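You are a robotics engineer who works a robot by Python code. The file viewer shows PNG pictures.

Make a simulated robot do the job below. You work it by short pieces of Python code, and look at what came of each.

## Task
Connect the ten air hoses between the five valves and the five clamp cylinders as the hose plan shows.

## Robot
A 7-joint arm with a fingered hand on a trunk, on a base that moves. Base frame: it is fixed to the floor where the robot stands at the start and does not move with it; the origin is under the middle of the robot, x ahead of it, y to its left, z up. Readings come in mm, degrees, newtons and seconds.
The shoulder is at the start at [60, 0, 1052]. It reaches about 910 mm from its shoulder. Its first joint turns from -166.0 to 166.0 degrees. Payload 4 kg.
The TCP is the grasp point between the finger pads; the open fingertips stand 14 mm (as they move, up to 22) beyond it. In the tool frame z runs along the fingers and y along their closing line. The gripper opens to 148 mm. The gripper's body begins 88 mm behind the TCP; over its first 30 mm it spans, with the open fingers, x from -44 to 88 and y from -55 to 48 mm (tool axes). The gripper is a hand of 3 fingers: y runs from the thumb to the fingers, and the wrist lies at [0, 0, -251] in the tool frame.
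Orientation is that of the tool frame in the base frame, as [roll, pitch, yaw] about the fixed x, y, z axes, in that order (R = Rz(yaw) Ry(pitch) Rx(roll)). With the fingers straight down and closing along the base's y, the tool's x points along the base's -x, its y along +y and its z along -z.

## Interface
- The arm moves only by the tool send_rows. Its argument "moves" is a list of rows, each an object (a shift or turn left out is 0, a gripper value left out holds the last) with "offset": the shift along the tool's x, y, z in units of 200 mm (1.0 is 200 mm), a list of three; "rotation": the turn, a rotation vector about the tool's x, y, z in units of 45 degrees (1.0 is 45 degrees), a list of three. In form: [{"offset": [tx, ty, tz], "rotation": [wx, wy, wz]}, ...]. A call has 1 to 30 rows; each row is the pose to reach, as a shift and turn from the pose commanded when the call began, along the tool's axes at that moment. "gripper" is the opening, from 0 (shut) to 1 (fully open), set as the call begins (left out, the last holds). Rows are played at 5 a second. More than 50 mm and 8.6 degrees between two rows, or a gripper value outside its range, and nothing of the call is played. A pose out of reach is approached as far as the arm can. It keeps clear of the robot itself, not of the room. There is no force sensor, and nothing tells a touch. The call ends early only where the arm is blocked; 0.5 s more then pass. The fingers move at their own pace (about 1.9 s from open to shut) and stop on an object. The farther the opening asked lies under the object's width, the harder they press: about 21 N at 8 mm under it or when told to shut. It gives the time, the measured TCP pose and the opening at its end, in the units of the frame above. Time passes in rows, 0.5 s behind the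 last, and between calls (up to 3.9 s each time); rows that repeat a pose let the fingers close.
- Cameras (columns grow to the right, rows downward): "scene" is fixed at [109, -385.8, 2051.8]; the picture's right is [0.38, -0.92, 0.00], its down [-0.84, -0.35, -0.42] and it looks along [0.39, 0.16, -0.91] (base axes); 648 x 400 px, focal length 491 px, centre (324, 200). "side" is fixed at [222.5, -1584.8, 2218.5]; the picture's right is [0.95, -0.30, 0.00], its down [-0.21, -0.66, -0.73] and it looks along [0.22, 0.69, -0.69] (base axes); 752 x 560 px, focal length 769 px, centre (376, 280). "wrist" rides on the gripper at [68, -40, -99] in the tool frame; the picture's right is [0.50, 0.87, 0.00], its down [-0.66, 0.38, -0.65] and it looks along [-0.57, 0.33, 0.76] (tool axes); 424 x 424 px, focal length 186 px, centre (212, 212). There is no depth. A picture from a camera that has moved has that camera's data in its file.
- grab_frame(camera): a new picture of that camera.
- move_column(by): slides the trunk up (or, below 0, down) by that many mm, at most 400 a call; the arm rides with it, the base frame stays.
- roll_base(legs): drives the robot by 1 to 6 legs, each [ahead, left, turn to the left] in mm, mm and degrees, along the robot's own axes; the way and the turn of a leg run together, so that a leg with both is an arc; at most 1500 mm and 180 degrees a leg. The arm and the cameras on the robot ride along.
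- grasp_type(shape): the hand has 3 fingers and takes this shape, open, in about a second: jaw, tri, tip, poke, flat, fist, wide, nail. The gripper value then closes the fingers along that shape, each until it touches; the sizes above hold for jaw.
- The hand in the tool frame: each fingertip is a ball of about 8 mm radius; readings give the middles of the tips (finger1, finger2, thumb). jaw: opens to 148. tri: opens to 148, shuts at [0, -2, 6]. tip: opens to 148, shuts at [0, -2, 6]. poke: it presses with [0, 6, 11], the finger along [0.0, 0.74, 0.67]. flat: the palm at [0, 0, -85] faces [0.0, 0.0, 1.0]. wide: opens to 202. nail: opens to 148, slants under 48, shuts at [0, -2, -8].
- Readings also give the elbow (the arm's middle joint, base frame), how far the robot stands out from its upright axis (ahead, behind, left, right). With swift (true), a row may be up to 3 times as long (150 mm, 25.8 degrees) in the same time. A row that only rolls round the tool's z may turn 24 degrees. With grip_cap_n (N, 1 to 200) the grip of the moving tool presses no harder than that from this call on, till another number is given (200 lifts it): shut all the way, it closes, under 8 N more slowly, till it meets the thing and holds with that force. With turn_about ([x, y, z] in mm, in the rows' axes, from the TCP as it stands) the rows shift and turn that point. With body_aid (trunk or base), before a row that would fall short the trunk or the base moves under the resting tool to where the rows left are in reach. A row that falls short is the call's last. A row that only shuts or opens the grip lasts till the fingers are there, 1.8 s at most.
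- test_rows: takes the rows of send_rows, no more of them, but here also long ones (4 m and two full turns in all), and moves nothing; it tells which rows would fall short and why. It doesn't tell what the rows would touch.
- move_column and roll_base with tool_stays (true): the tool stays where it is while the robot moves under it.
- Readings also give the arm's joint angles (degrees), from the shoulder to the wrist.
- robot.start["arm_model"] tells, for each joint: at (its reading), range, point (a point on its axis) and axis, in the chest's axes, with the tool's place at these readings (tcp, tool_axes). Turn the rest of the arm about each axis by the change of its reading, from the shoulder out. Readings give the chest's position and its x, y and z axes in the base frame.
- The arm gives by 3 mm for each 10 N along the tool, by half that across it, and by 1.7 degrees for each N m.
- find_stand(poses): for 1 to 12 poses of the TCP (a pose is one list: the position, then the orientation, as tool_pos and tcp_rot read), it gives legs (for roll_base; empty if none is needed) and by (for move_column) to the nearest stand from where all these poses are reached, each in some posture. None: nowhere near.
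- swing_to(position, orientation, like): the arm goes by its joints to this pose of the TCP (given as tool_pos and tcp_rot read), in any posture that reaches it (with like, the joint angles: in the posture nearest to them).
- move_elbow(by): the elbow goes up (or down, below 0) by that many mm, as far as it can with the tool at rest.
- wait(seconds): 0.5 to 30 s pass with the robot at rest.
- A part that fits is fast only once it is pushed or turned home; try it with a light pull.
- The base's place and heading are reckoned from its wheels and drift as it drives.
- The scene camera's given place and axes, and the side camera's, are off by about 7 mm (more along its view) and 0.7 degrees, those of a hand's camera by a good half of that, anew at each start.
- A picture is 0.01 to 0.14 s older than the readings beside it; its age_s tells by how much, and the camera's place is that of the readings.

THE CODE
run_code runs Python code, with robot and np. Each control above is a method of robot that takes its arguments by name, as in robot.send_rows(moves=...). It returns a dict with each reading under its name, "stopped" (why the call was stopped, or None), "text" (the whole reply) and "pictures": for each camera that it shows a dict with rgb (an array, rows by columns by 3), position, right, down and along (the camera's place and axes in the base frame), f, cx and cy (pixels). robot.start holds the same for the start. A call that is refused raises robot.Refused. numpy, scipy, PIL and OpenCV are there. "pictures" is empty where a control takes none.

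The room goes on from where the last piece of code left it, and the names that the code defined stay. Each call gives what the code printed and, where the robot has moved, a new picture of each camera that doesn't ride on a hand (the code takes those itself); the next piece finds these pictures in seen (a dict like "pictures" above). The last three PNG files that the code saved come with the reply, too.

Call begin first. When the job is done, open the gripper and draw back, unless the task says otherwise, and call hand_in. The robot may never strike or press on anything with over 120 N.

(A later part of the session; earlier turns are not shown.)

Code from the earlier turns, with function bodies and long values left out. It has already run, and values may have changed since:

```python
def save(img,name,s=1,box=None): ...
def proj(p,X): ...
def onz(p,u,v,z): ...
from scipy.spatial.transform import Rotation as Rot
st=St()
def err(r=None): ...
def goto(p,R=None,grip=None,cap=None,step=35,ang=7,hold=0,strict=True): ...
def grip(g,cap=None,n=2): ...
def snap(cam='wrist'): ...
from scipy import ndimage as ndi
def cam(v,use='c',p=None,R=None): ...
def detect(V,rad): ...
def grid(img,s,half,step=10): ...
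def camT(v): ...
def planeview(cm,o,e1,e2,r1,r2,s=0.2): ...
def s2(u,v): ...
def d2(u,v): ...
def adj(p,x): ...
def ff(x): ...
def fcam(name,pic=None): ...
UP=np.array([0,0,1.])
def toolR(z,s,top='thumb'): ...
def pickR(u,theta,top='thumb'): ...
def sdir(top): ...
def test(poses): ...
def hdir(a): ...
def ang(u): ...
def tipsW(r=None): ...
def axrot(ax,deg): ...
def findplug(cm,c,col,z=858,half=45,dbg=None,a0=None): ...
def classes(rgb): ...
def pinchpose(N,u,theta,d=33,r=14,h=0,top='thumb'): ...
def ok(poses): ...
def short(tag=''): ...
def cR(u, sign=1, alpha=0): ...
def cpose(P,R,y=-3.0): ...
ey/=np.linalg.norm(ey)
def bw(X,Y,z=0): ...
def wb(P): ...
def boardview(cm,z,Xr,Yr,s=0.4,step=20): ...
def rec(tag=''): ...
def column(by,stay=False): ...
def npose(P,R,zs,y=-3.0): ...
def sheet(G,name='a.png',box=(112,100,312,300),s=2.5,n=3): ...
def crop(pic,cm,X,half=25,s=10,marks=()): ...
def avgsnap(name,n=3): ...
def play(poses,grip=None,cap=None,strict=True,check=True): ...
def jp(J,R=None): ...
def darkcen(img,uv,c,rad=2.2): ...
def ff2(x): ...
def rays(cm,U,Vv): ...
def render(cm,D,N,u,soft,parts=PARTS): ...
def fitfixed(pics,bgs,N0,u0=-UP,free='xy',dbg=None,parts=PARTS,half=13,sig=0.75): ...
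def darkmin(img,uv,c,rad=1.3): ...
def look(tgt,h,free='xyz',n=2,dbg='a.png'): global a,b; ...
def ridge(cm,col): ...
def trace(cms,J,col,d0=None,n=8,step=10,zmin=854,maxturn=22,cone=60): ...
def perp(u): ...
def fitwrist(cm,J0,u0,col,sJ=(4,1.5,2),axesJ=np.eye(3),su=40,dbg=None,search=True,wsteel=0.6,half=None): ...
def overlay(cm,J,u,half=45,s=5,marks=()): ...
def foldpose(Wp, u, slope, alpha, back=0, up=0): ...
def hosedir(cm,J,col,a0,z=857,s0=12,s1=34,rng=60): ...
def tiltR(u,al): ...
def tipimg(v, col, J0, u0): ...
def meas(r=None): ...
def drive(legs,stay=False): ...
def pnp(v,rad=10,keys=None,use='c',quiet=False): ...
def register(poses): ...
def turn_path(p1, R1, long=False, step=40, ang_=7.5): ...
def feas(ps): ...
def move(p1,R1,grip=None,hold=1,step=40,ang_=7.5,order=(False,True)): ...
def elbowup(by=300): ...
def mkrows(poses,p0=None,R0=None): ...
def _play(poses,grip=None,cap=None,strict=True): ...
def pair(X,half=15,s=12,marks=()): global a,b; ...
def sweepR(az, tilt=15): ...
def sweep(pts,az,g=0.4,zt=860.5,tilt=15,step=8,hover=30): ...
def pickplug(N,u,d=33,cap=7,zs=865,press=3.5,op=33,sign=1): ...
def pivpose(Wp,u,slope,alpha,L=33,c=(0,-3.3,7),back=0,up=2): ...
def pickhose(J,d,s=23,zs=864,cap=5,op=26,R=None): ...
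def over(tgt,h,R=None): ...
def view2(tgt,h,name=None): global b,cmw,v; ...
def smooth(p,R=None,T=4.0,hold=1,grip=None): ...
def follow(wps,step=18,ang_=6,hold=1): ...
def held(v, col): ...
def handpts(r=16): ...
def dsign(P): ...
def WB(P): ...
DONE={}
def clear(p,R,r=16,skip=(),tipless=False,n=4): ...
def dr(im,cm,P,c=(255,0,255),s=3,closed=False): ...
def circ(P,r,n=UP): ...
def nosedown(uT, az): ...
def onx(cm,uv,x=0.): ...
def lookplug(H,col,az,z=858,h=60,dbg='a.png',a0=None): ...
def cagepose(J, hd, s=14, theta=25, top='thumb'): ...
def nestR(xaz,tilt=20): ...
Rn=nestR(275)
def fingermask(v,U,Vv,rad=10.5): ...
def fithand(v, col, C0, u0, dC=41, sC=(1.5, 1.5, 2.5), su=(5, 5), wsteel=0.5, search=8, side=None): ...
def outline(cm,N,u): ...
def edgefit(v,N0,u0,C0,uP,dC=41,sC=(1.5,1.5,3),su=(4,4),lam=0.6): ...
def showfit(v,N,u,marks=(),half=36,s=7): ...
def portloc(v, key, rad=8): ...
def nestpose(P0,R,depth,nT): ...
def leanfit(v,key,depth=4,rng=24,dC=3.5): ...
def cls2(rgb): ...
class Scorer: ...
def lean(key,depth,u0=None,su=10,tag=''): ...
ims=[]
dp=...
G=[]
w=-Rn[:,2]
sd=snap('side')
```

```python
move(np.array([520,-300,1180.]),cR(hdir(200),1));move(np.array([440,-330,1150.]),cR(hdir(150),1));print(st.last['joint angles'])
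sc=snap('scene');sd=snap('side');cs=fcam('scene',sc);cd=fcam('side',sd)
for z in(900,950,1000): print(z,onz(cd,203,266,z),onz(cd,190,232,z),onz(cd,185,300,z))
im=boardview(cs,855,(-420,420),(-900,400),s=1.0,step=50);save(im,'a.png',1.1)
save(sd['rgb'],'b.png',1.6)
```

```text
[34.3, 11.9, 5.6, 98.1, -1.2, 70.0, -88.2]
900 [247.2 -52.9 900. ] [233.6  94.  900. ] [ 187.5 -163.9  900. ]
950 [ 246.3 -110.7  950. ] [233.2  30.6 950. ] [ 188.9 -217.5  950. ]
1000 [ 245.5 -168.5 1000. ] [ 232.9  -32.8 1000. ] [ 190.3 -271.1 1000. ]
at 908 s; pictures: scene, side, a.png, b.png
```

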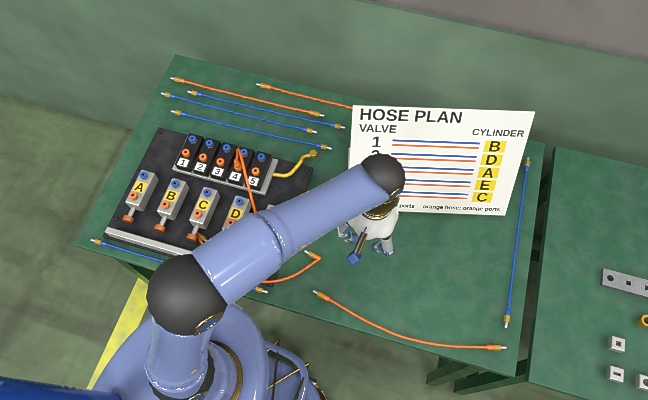

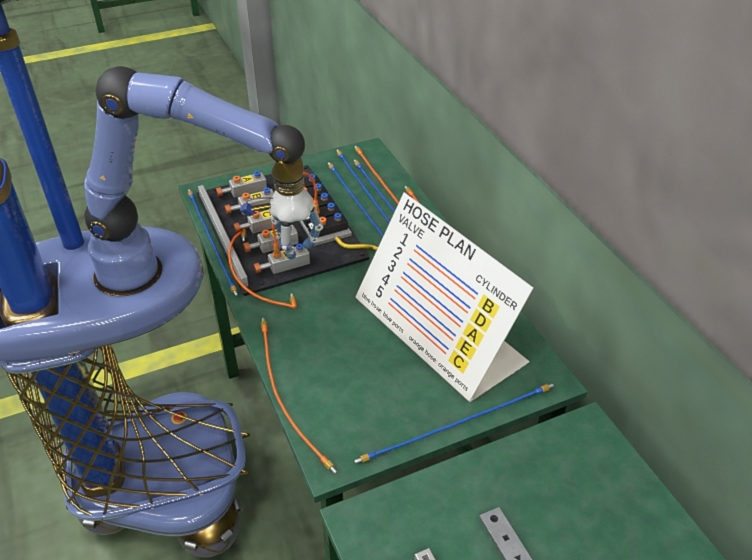

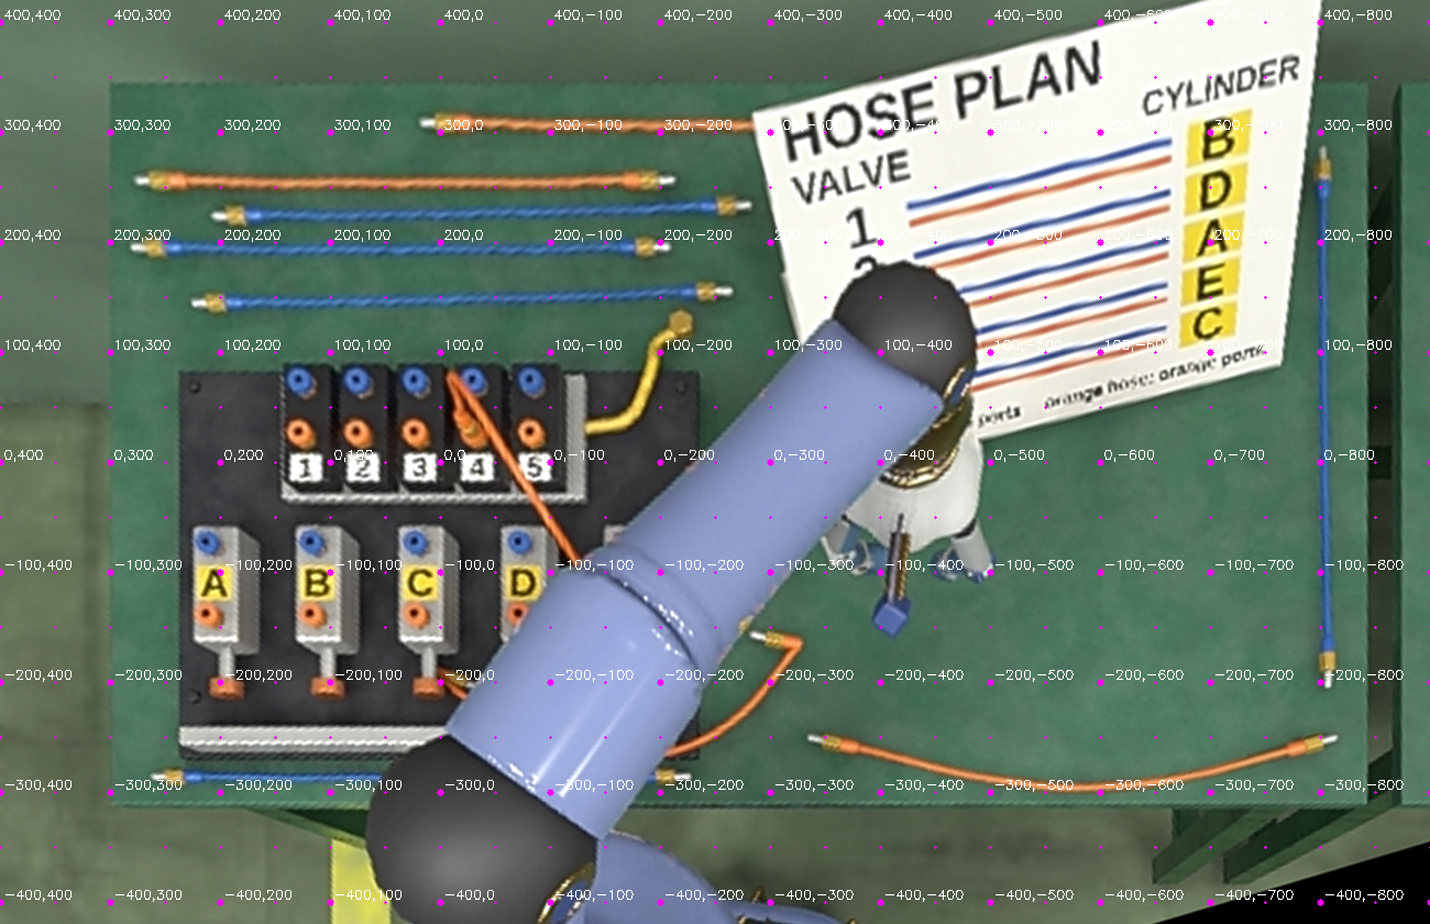

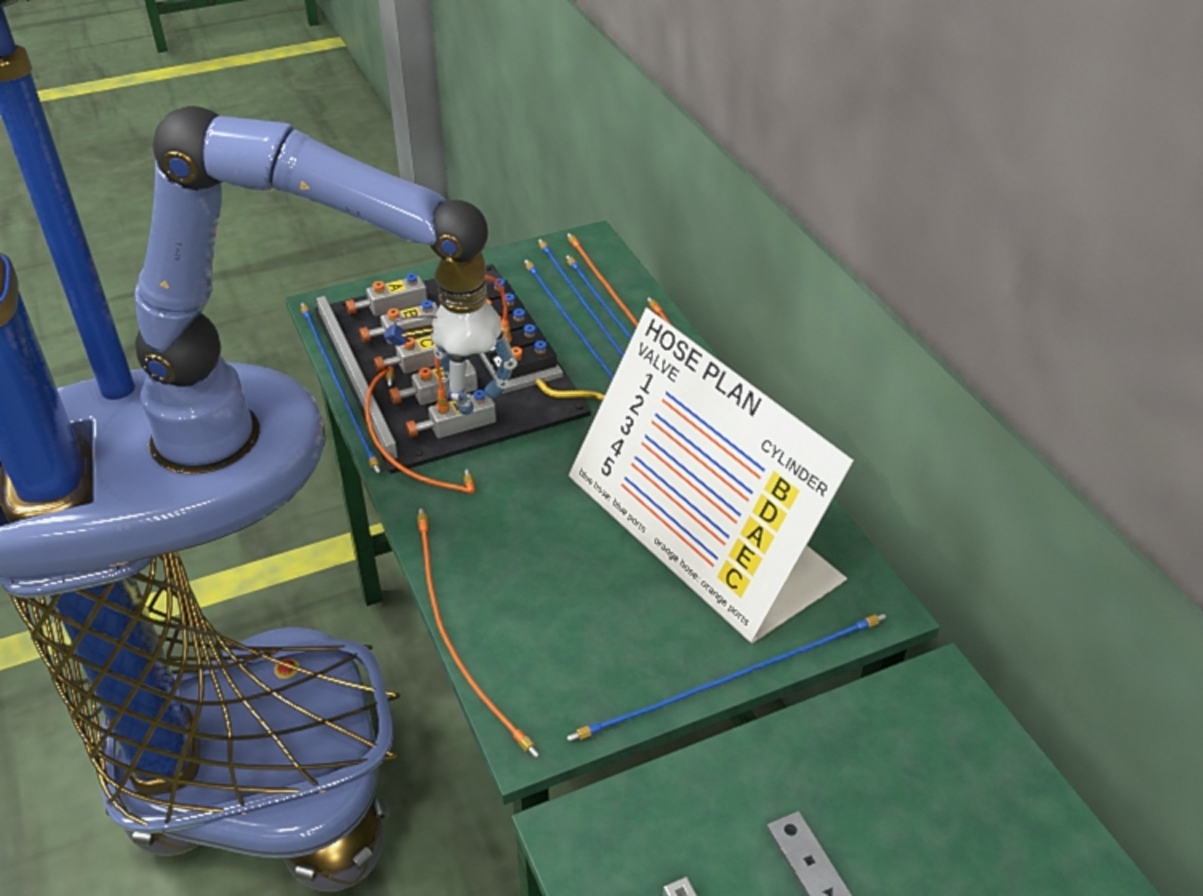

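```python
H=bw(-160,-305,858)
move(np.array([H[0],H[1]-20,1050.]),cR(hdir(60),1))
N,u,J,d,v=lookplug(H,'o',60);print(st.last['joint angles'],wb(N),wb(J));save(v['rgb'],'b.png',2)
```

```text
N [ 449.2 -175.4  858. ] u 85.4 cost 227 hose -14.6 0.02
[15.9, 29.1, -0.5, 121.0, 0.1, 30.0, 13.2] [-154.3 -282.7  858. ] [-163.3 -328.3  858. ]
at 912 s; pictures: scene, side, a.png, b.png
```

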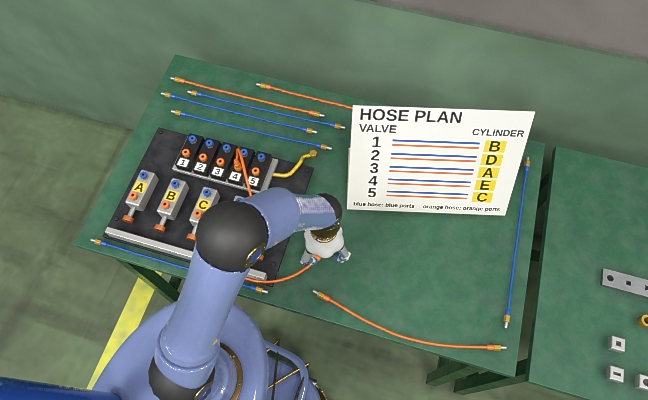

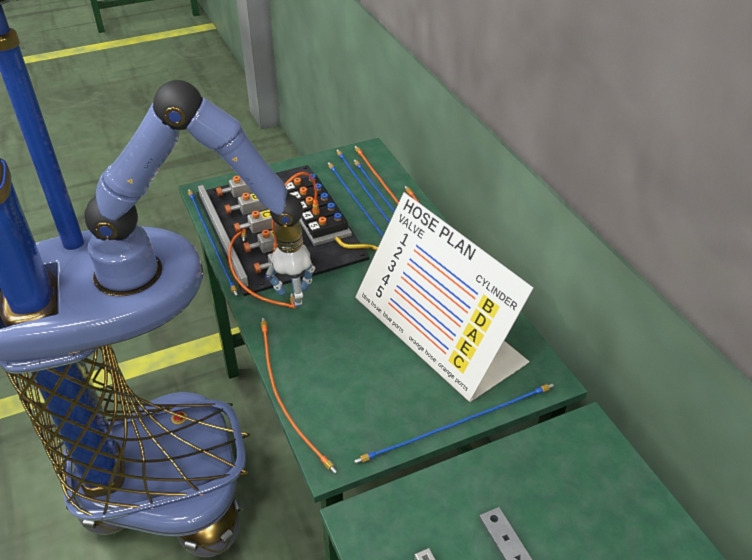

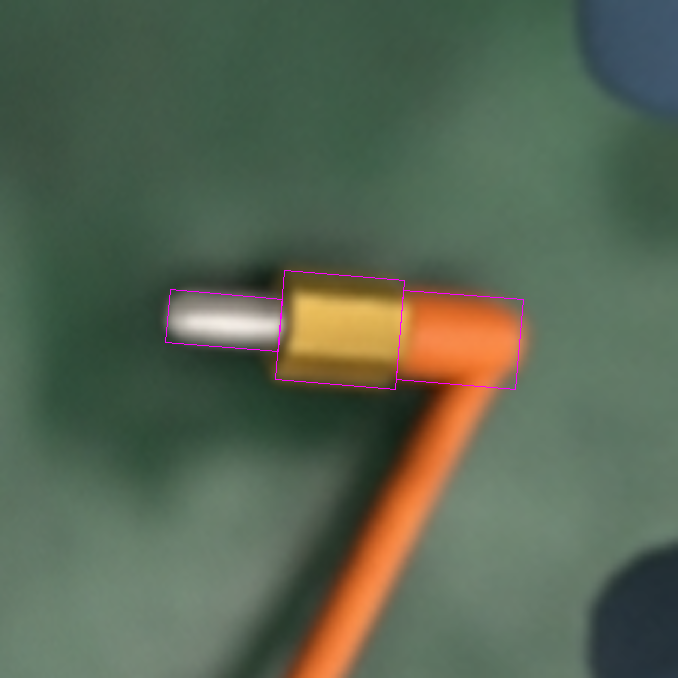

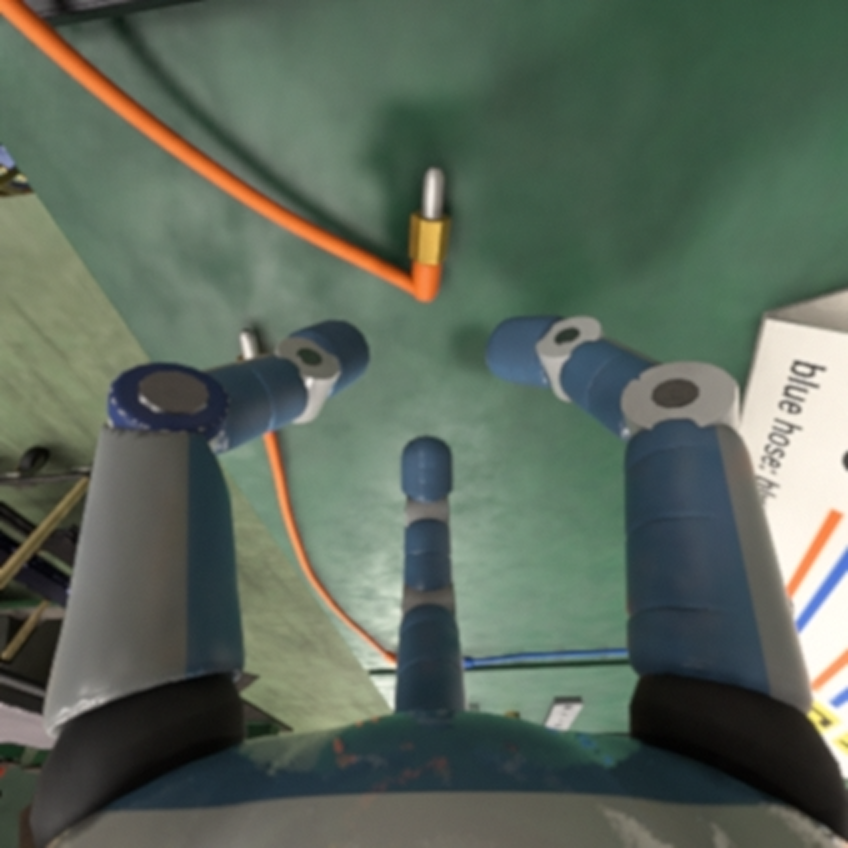

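```python
pts=[J+hdir(a)*38 for a in(118,95,70,45,20,0)]
sweep(pts,az=0)
N,u,J,d,v=lookplug(J+hdir(-10)*23,'o',-30);print(st.last['joint angles']);save(v['rgb'],'b.png',2)
```

```text
N [ 472.2 -217.7  858. ] u 22.9 cost 131 hose -42.0 0.98
[-6.3, 30.4, -26.0, 123.9, 25.8, 30.8, 81.1]
at 924 s; pictures: scene, side, a.png, b.png
```

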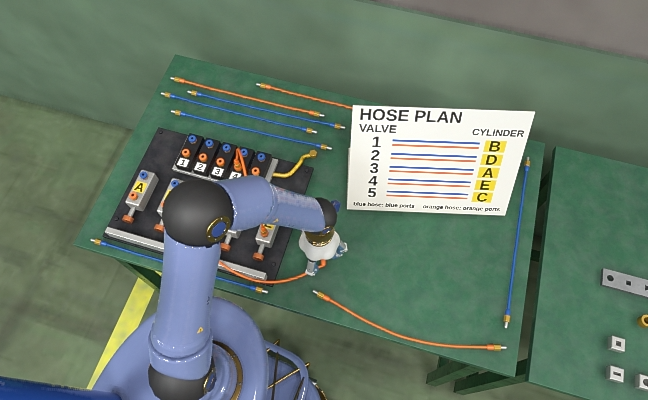

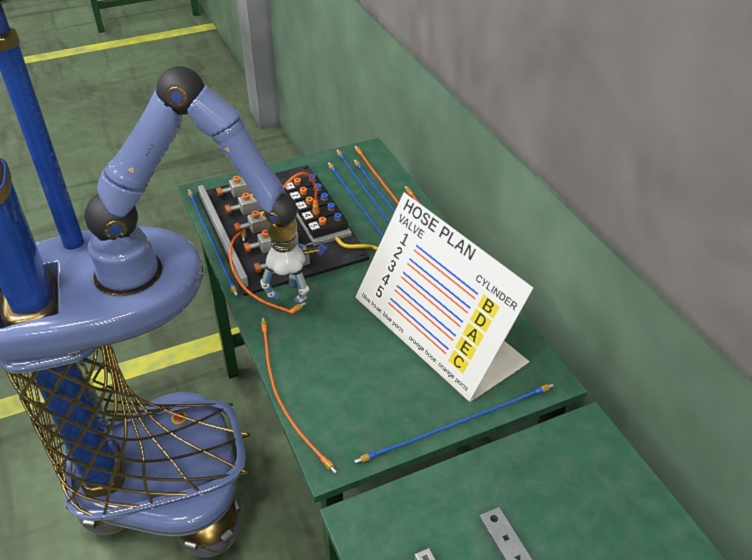

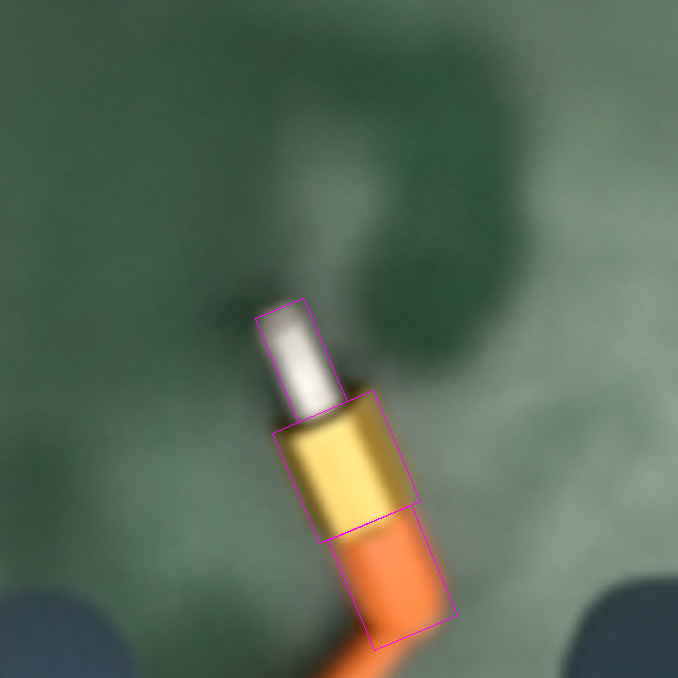

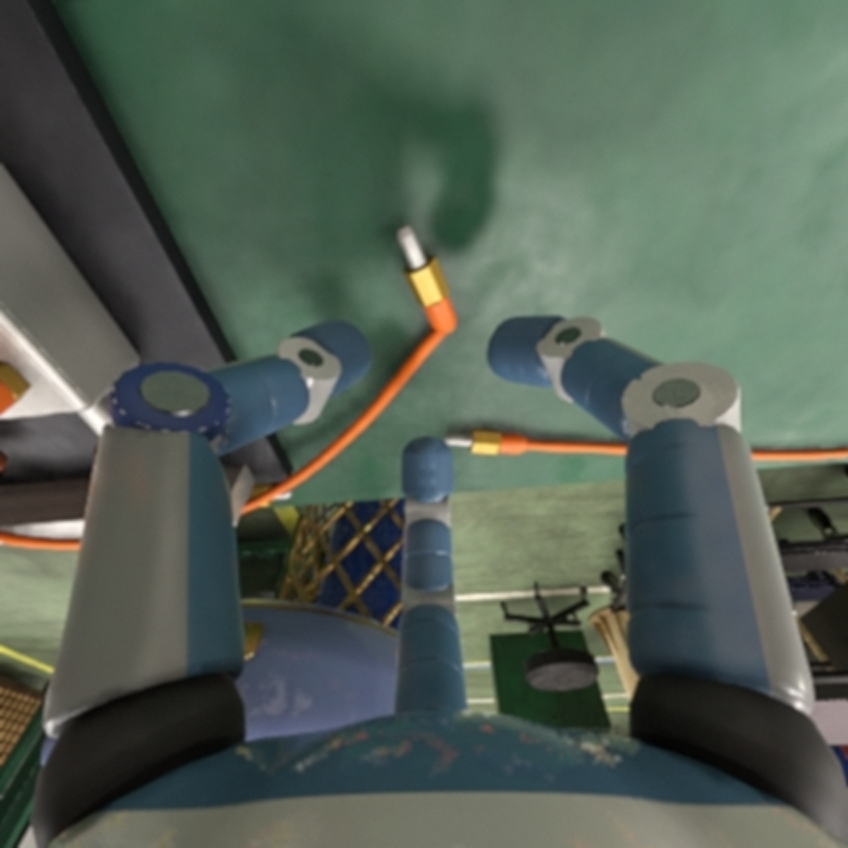

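```python
G=[]
t=pickhose(J,d,s=23)
goto(st.p+UP*20,st.R,step=6,hold=1);rec('20')
goto(st.p+UP*60,st.R,step=12,hold=2);rec('80');print(held(G[-1],'o'))
sheet(G,box=(112,80,312,280),s=2.3,n=3)
```

```text
down gap 26.0 tips [[18.0, 11.2, 6.3], [-18.1, 10.0, 6.3], [-0.5, -20.7, 5.4]] e [-1.7  1.2  0.6] tipz [858.3 858.3 859.2]
shut gap 1.6 tips [[9.4, 5.9, 7.4], [-11.1, 7.5, 7.0], [-0.2, -10.7, 6.5]] e [-2.   0.8  2. ] tipz [858.6 859.  859.5]
20 gap 1.2 tips [[9.4, 5.9, 7.4], [-11.1, 7.5, 7.0], [-0.2, -10.7, 6.5]] e [-0.2  0.7  0.7] tipz [877.3 877.7 878.2]
80 gap 1.3 tips [[9.0, 7.0, 7.1], [-10.8, 6.2, 7.5], [-0.4, -9.9, 7.1]] e [-0.9  1.3 -1. ] tipz [935.9 935.5 935.9]
0.999830424785614
at 932 s; pictures: scene, side, a.png
```

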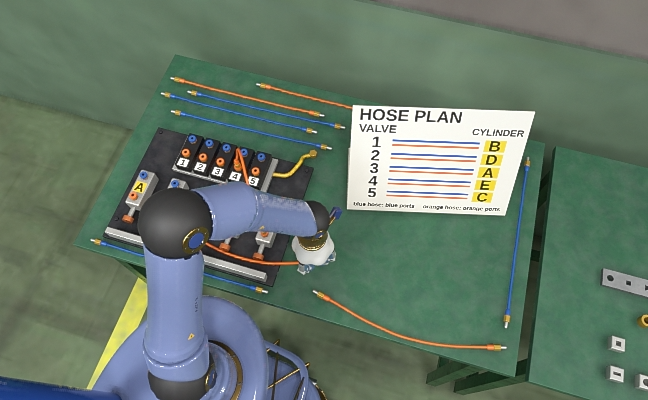

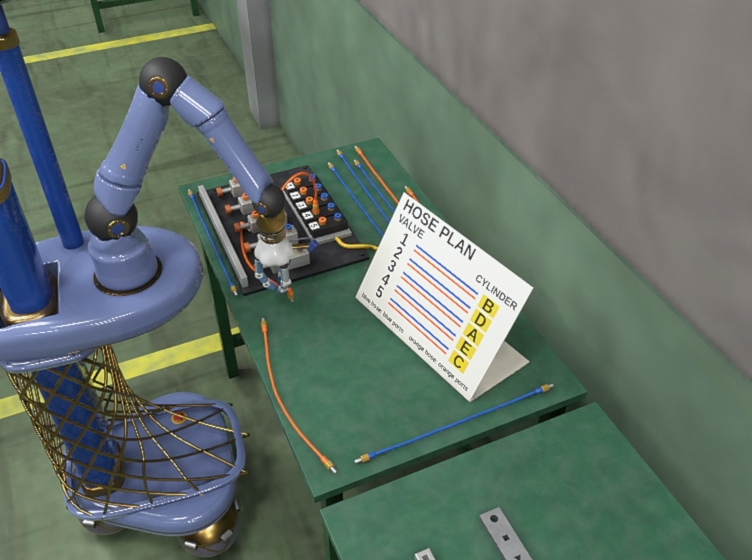

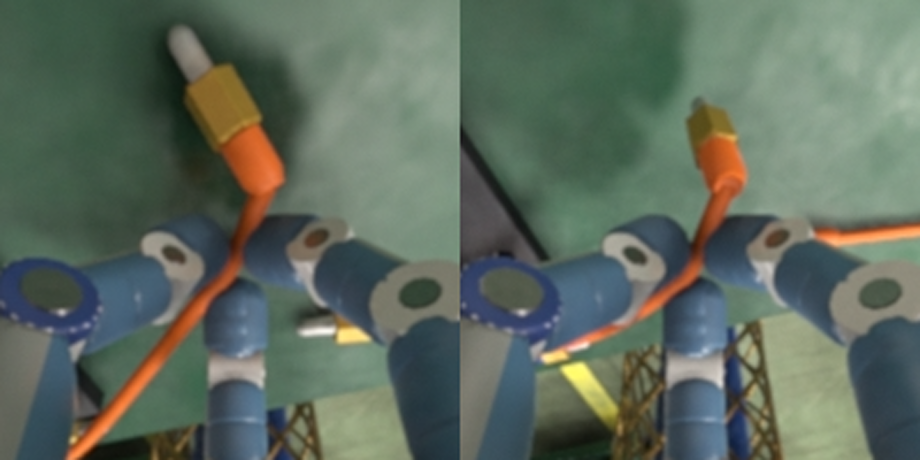

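```python
def shoulder(): return st.TR@(np.array(st.last['chest position'])+np.array(st.last['chest axes']).T@np.array([60,0,0.]))+st.Tt
def highR(p,xaz,tilt):
    o=(np.asarray(p,float)-shoulder())*[1,1,0];o/=np.linalg.norm(o)
    return axrot(np.cross(o,UP),tilt)@cR(hdir(xaz),1)
G=[]
p1=np.array([400,-110,1200.]);smooth(p1,highR(p1,-30,10),T=3);rec('1200');print(st.last['joint angles'])
p2=np.array([395,0,1300.]);smooth(p2,highR(p2,-10,25),T=3);rec('1300');print(st.last['joint angles'])
sheet(G,box=(0,0,424,424),s=1.3,n=3)
sd=snap('side');save(sd['rgb'],'b.png',3,box=(170,40,470,350))
```

```text
1200 gap 1.2 tips [[9.0, 7.0, 7.1], [-9.8, 6.7, 6.7], [-0.4, -9.9, 7.1]] e [-0.  -1.   0.8] tipz [1194.4 1192.2 1194.6]
[-34.8, -14.3, -26.9, 116.7, -8.0, 66.6, 130.5]
1300 gap 0.9 tips [[9.0, 7.0, 7.1], [-9.8, 6.7, 6.7], [-0.4, -9.9, 7.1]] e [0.3 0.  0.2] tipz [1295.5 1289.1 1295.8]
[-43.0, -21.5, -14.9, 109.0, -8.9, 67.1, 129.8]
at 948 s; pictures: scene, side, a.png, b.png
```

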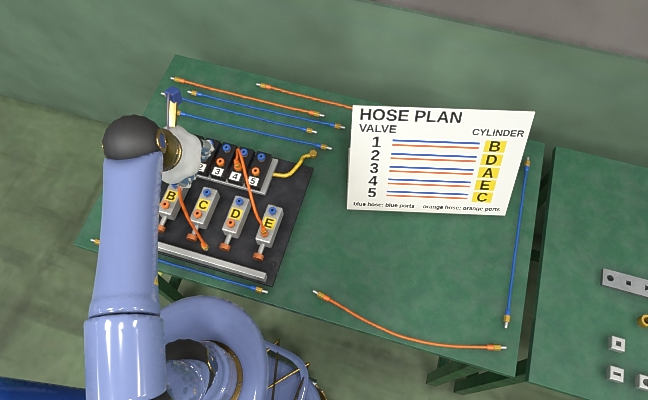

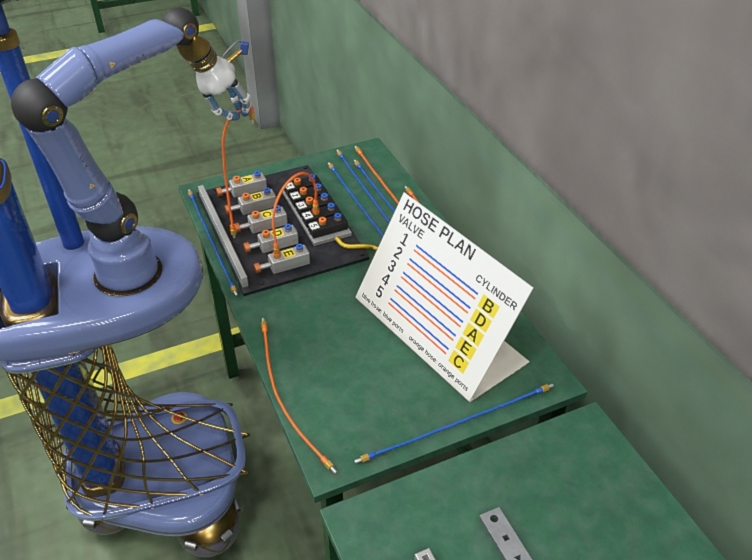

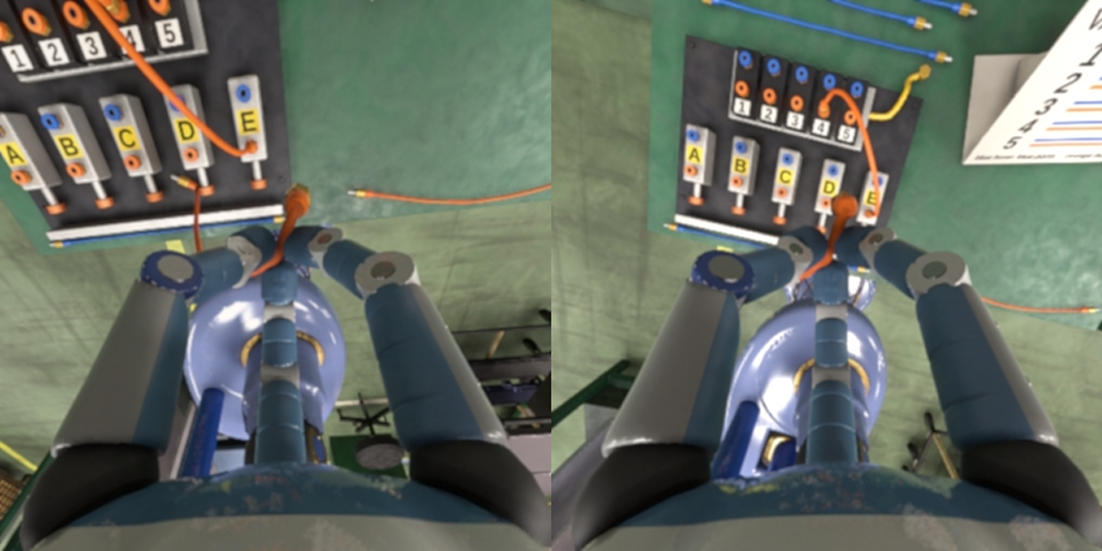

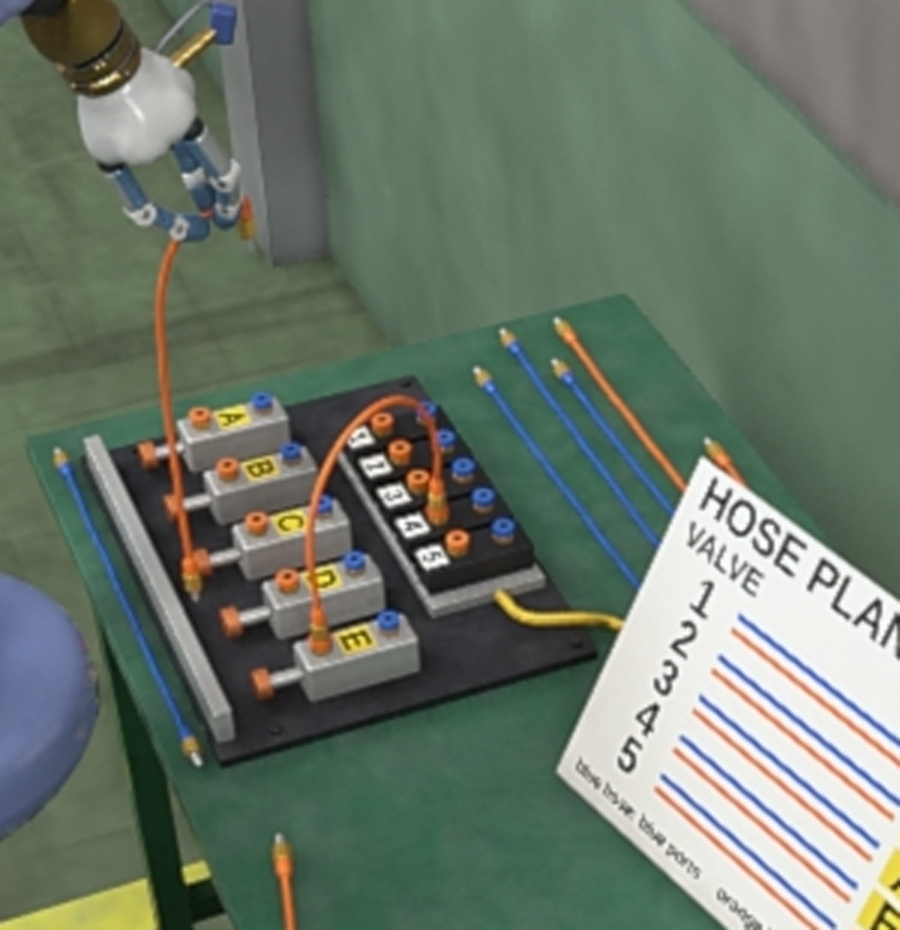

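```python
G=[]
p=np.array([395,-10,1345.]);smooth(p,highR(p,0,30),T=1.5,hold=0)
p=np.array([410,-300,1345.]);smooth(p,highR(p,40,30),T=3.5,hold=0)
p=np.array([490,-540,1290.]);smooth(p,highR(p,80,30),T=3.5,hold=2);rec('over')
def tostep(X=-54):
    p=np.array([495,-520,1215.]);smooth(p,highR(p,90,22),T=1.6,hold=0)
    Ru=cR(ey,1);p1=np.array([512,-370,1110.]);p2=bw(X,-300,985);p3=bw(X,-222,935)
    follow([(p1,highR(p1,96,10)),(p2,Ru),(p3,Ru)],step=14,hold=4)
tostep();rec('step');print(st.last['joint angles'])
sheet(G,box=(112,80,312,280),s=2.3,n=3)
```

```text
over gap 0.9 tips [[8.3, 6.9, 7.2], [-9.6, 6.0, 7.4], [-0.4, -9.9, 7.1]] e [-1.4  0.8  0.9] tipz [1285.1 1289.7 1280.8]
step gap 0.9 tips [[8.3, 6.9, 7.2], [-9.6, 6.0, 7.4], [-0.4, -9.9, 7.1]] e [ 0.6 -0.2 -0.6] tipz [927.2 927.  927.3]
[-137.1, -61.2, -111.8, 102.2, -63.8, 65.3, 41.2]
at 979 s; pictures: scene, side, a.png
```

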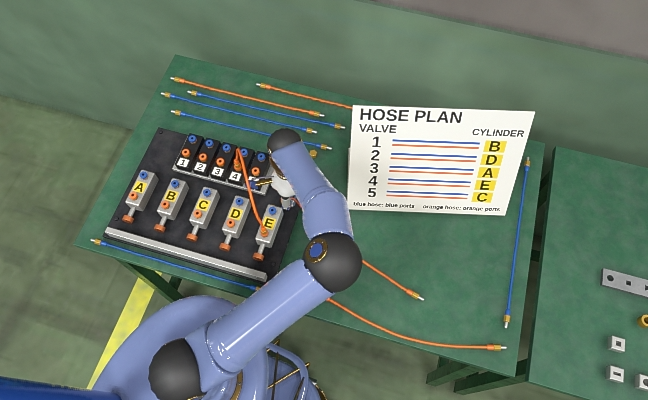

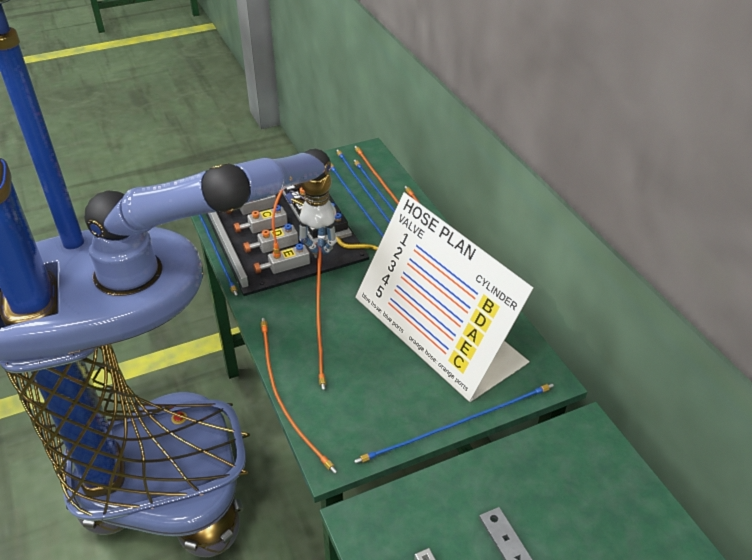

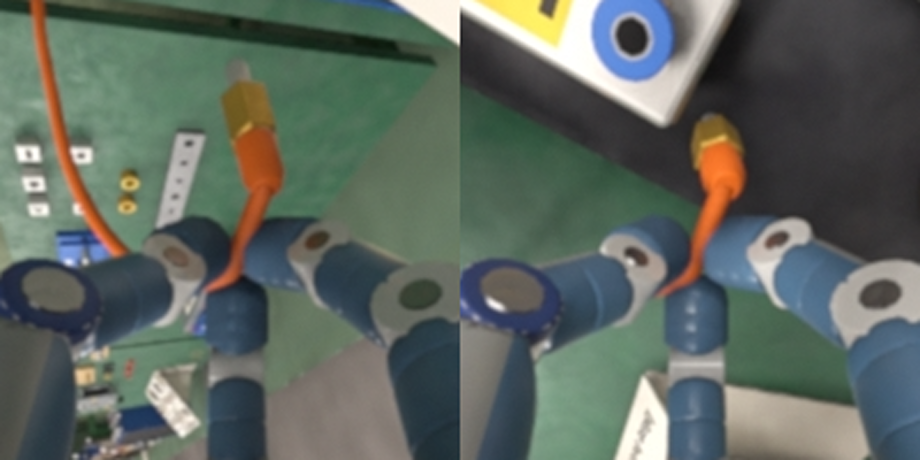

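```python
def plateedge(cm,X,Y0=-234,off=(-24,-20,-16,-13)):
    Ys=np.arange(Y0-8,Y0+8.01,0.2);a=cm['rgb'].astype(np.float32);gch=ndi.gaussian_filter(a[...,1]/(a[...,0]+a[...,2]+10),0.6);out=[]
    for o in off:
        uv=proj(cm,np.array([bw(X+o,Y,861) for Y in Ys]));g=ndi.map_coordinates(gch,[uv[:,1],uv[:,0]],order=1)
        lo,hi=np.median(g[-12:]),np.median(g[:12]);out.append(Ys[0]+0.2*np.clip((g-lo)/(hi-lo),0,1).sum())
    return float(np.median(out))
def onstep(col,X=-60,dbg=None):
    v=snap();cm=cam(v);N,u,c=findplug(cm,bw(X,-226,868),col,z=868,half=40,dbg=dbg,a0=ang(ey))
    Xn,Yn,_=wb(N);Ye=plateedge(cm,Xn);de=(Yn-Ye)/(u@ey);print('tip %.1f %.1f'%(Xn,Yn),'ang %.1f'%(ang(u)-ang(ey)),'edge %.1f'%Ye,'d %.1f'%de,'cost %.0f'%c);return N,u,de,v
def laydown(col,dt=29):
    Ru=st.R.copy();X,Y,_=wb(st.p);goto(bw(X,Y,917),Ru,step=5,hold=1);p0=bw(X,Y,914);ps=[]
    for f in np.radians(np.arange(0,91,7.5)): ps.append((p0-ey*(46.5*np.sin(f)+3.5*(1-np.cos(f)))-UP*(46.5*(1-np.cos(f))-8*np.sin(f)),Ru))
    play(ps+[ps[-1]]*2)
    for i in range(3):
        N,u,de,v=onstep(col,X-8,dbg='b.png')
        if abs(de-dt)<0.9 or abs(de-dt)>20: break
        goto(st.p+ey*(dt-de),Ru,step=2,hold=2)
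    G.append(v);return N,u,de
G=[];N,u,de=laydown('o');sheet(G,box=(112,60,312,260),s=3,n=3)
```

```text
tip -60.1 -202.3 ang -0.2 edge -235.2 d 32.9 cost 164
tip -59.4 -206.0 ang -0.7 edge -235.3 d 29.3 cost 167
at 986 s; pictures: scene, side, b.png, a.png
```

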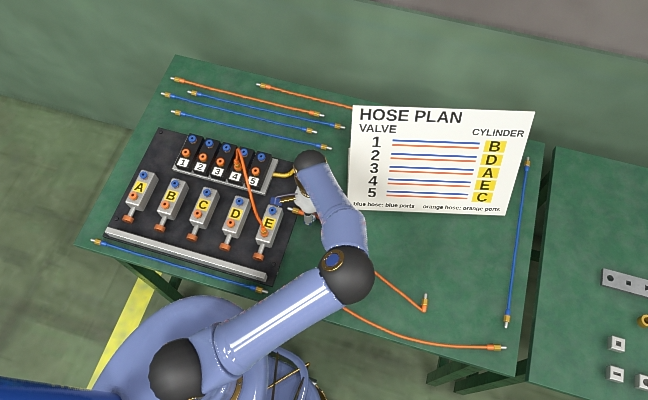

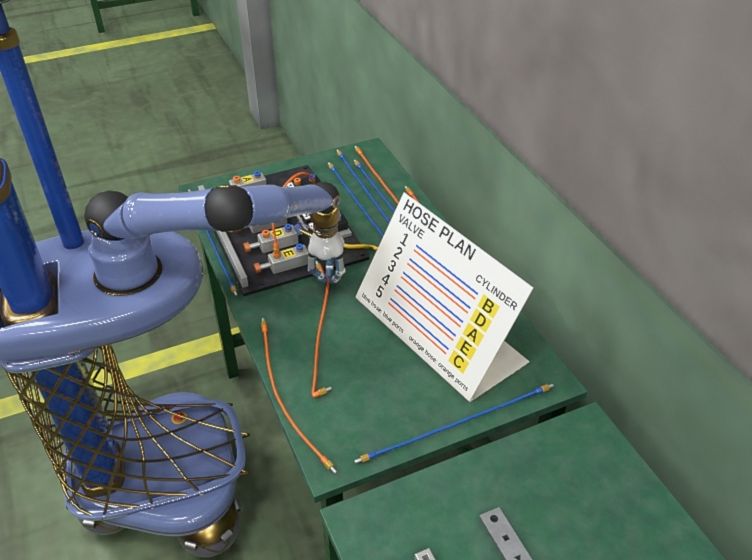

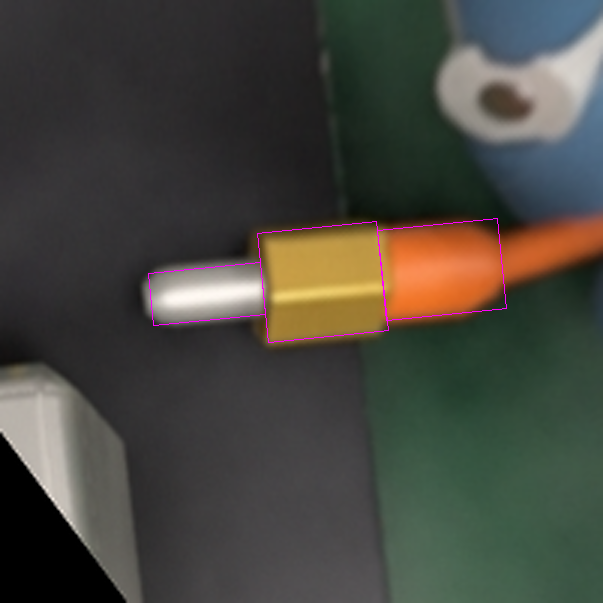

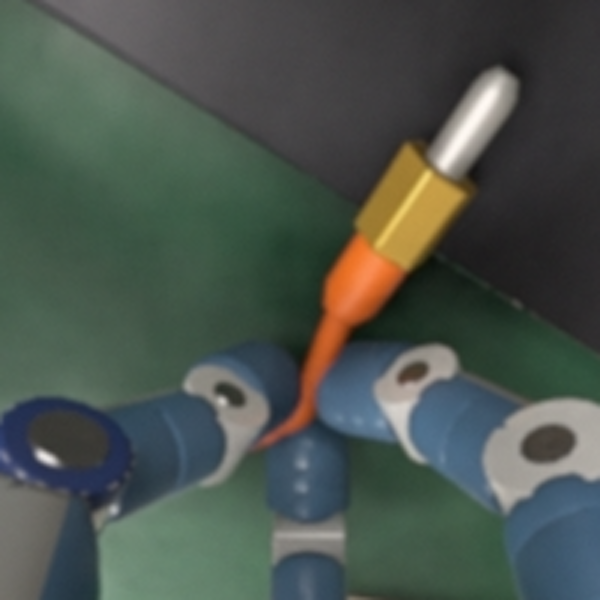

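```python
def release_step(col):
    R=st.R.copy();grip(0.17,n=4);goto(st.p+UP*30,R,step=6,hold=2);N,u,de,v=onstep(col,wb(st.p)[0]-7,dbg='b.png');G.append(v);return N,u,de
G=[];N,u,de=release_step('o');sheet(G,box=(112,60,312,300),s=3,n=3);print(st.last['elbow'])
```

```text
tip -60.0 -205.2 ang -0.4 edge -235.7 d 30.5 cost 146
[305.0, -324.6, 1288.2]
at 990 s; pictures: scene, side, b.png, a.png
```

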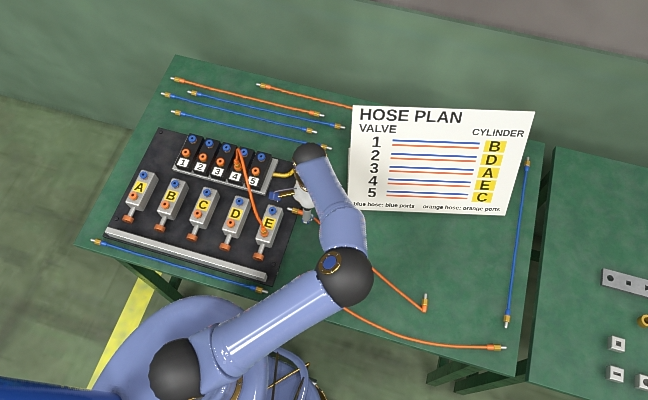

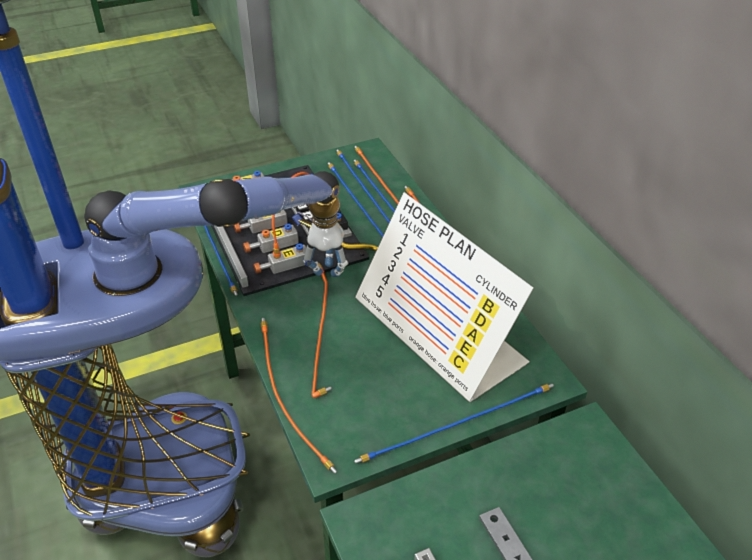

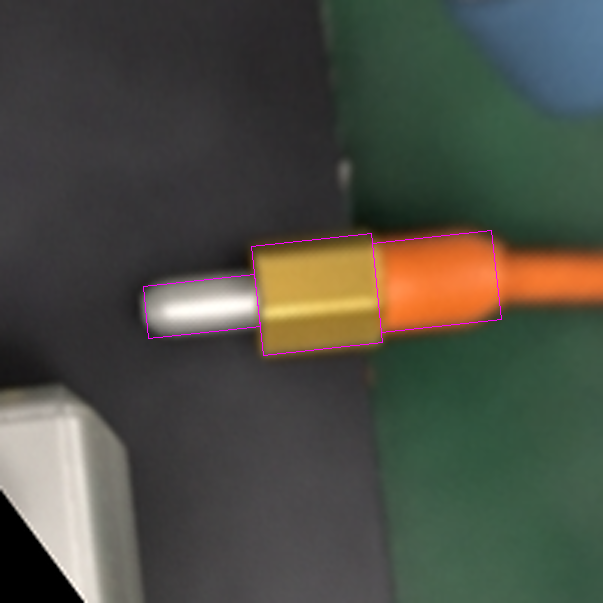

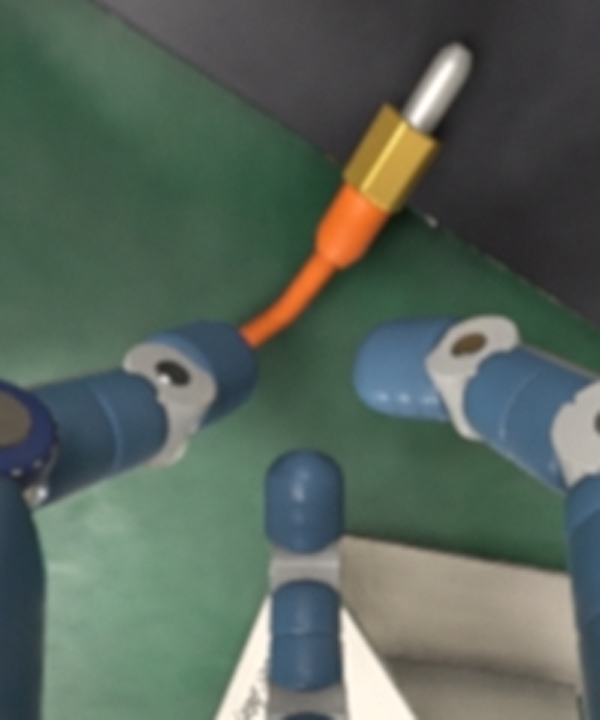

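```python
def swing(p,R,like):
    pr=st.TR.T@(np.asarray(p,float)-st.Tt);Rr=st.TR.T@R
    r=robot.swing_to(position=pr.tolist(),orientation=Rot.from_matrix(Rr).as_euler('xyz',degrees=True).tolist(),like=list(map(float,like)));st.last=r
    if r['stopped']: print(r['text'])
    st.p,st.R=np.asarray(p,float),R;print('swing',r['joint angles'],err())
goto(bw(-100,-330,1060),cR(ey,1));print(st.last['joint angles'],st.last['elbow'])
goto(np.array([420,-300,1200.]),cR(ey,1));print(st.last['joint angles'],st.last['elbow'])
```

```text
[-114.6, -50.7, -97.7, 102.2, -52.2, 76.4, 22.8] [213.2, -346.8, 1365.9]
[-88.4, -43.7, -76.7, 97.4, -42.4, 93.6, 6.6] [106.0, -351.8, 1405.6]
at 993 s; pictures: scene, side
```

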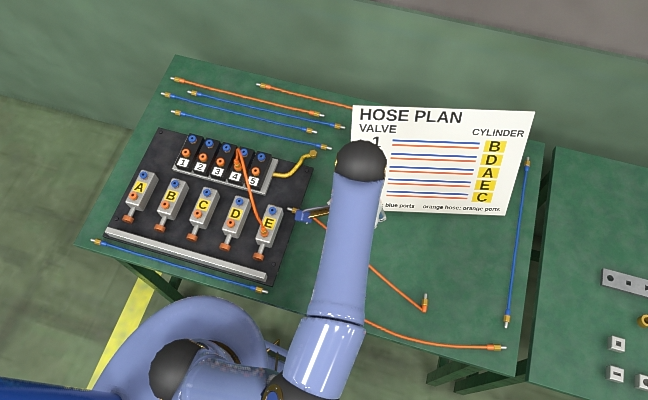

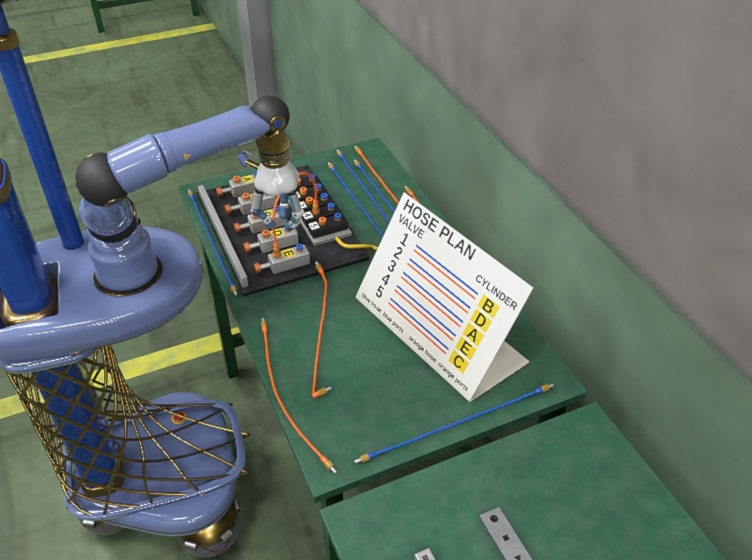

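```python
swing(np.array([430,-320,1170.]),cR(hdir(60),1),[29,8,0,98,0,72,5])
def hoverB(N,u,de,col,th=55):
    t,Rg=pinchpose(N,u,th,d=de+10.5,r=11.3,h=-3.2,top='thumb')
    ps=turn_path(t+UP*70-u*20,Rg);print('clear',min(clear(p,R,22,n=1)[0][::-1] for p,R in ps+[(t+UP*20,Rg)]))
    move(t+UP*70-u*20,Rg,grip=24/148,hold=0,order=(False,));goto(t+UP*17,Rg,step=12,hold=2)
    v=snap();S_=Scorer(v,col,cm=cam(v))
    N2,u2,x,s_=S_.fit(N-u*23,u,23,(2.5,2.5,0.3),(0.3,0.3));G.append(v)
    print('plug shift',x.round(1),'score %.0f'%s_,'e',err()[0],'pnp',pnp(v,rad=6,quiet=True) is not None);save(S_.show(N2,u2,half=45,k=5),'b.png')
    return N2,u2
G=[];N2,u2=hoverB(N,u,de,'o');print(wb(N),wb(N2),st.last['joint angles'])
```

```text
swing [30.6, 9.1, 1.9, 98.2, -0.2, 72.7, 1.4] (array([0.4, 0.2, 0.8]), array([ 0.2, -0.1, -0.1]))
clear (15.6, 'plate')
plug shift [-1.7  0.3  0.  -0.   0. ] score 67 e [ 0.   0.5 -0.9] pnp False
[ -60.  -205.2  868. ] [ -61.7 -204.6  868. ] [30.1, 63.2, 10.4, 82.3, 38.8, 71.8, 35.8]
at 1001 s; pictures: scene, side, b.png
```

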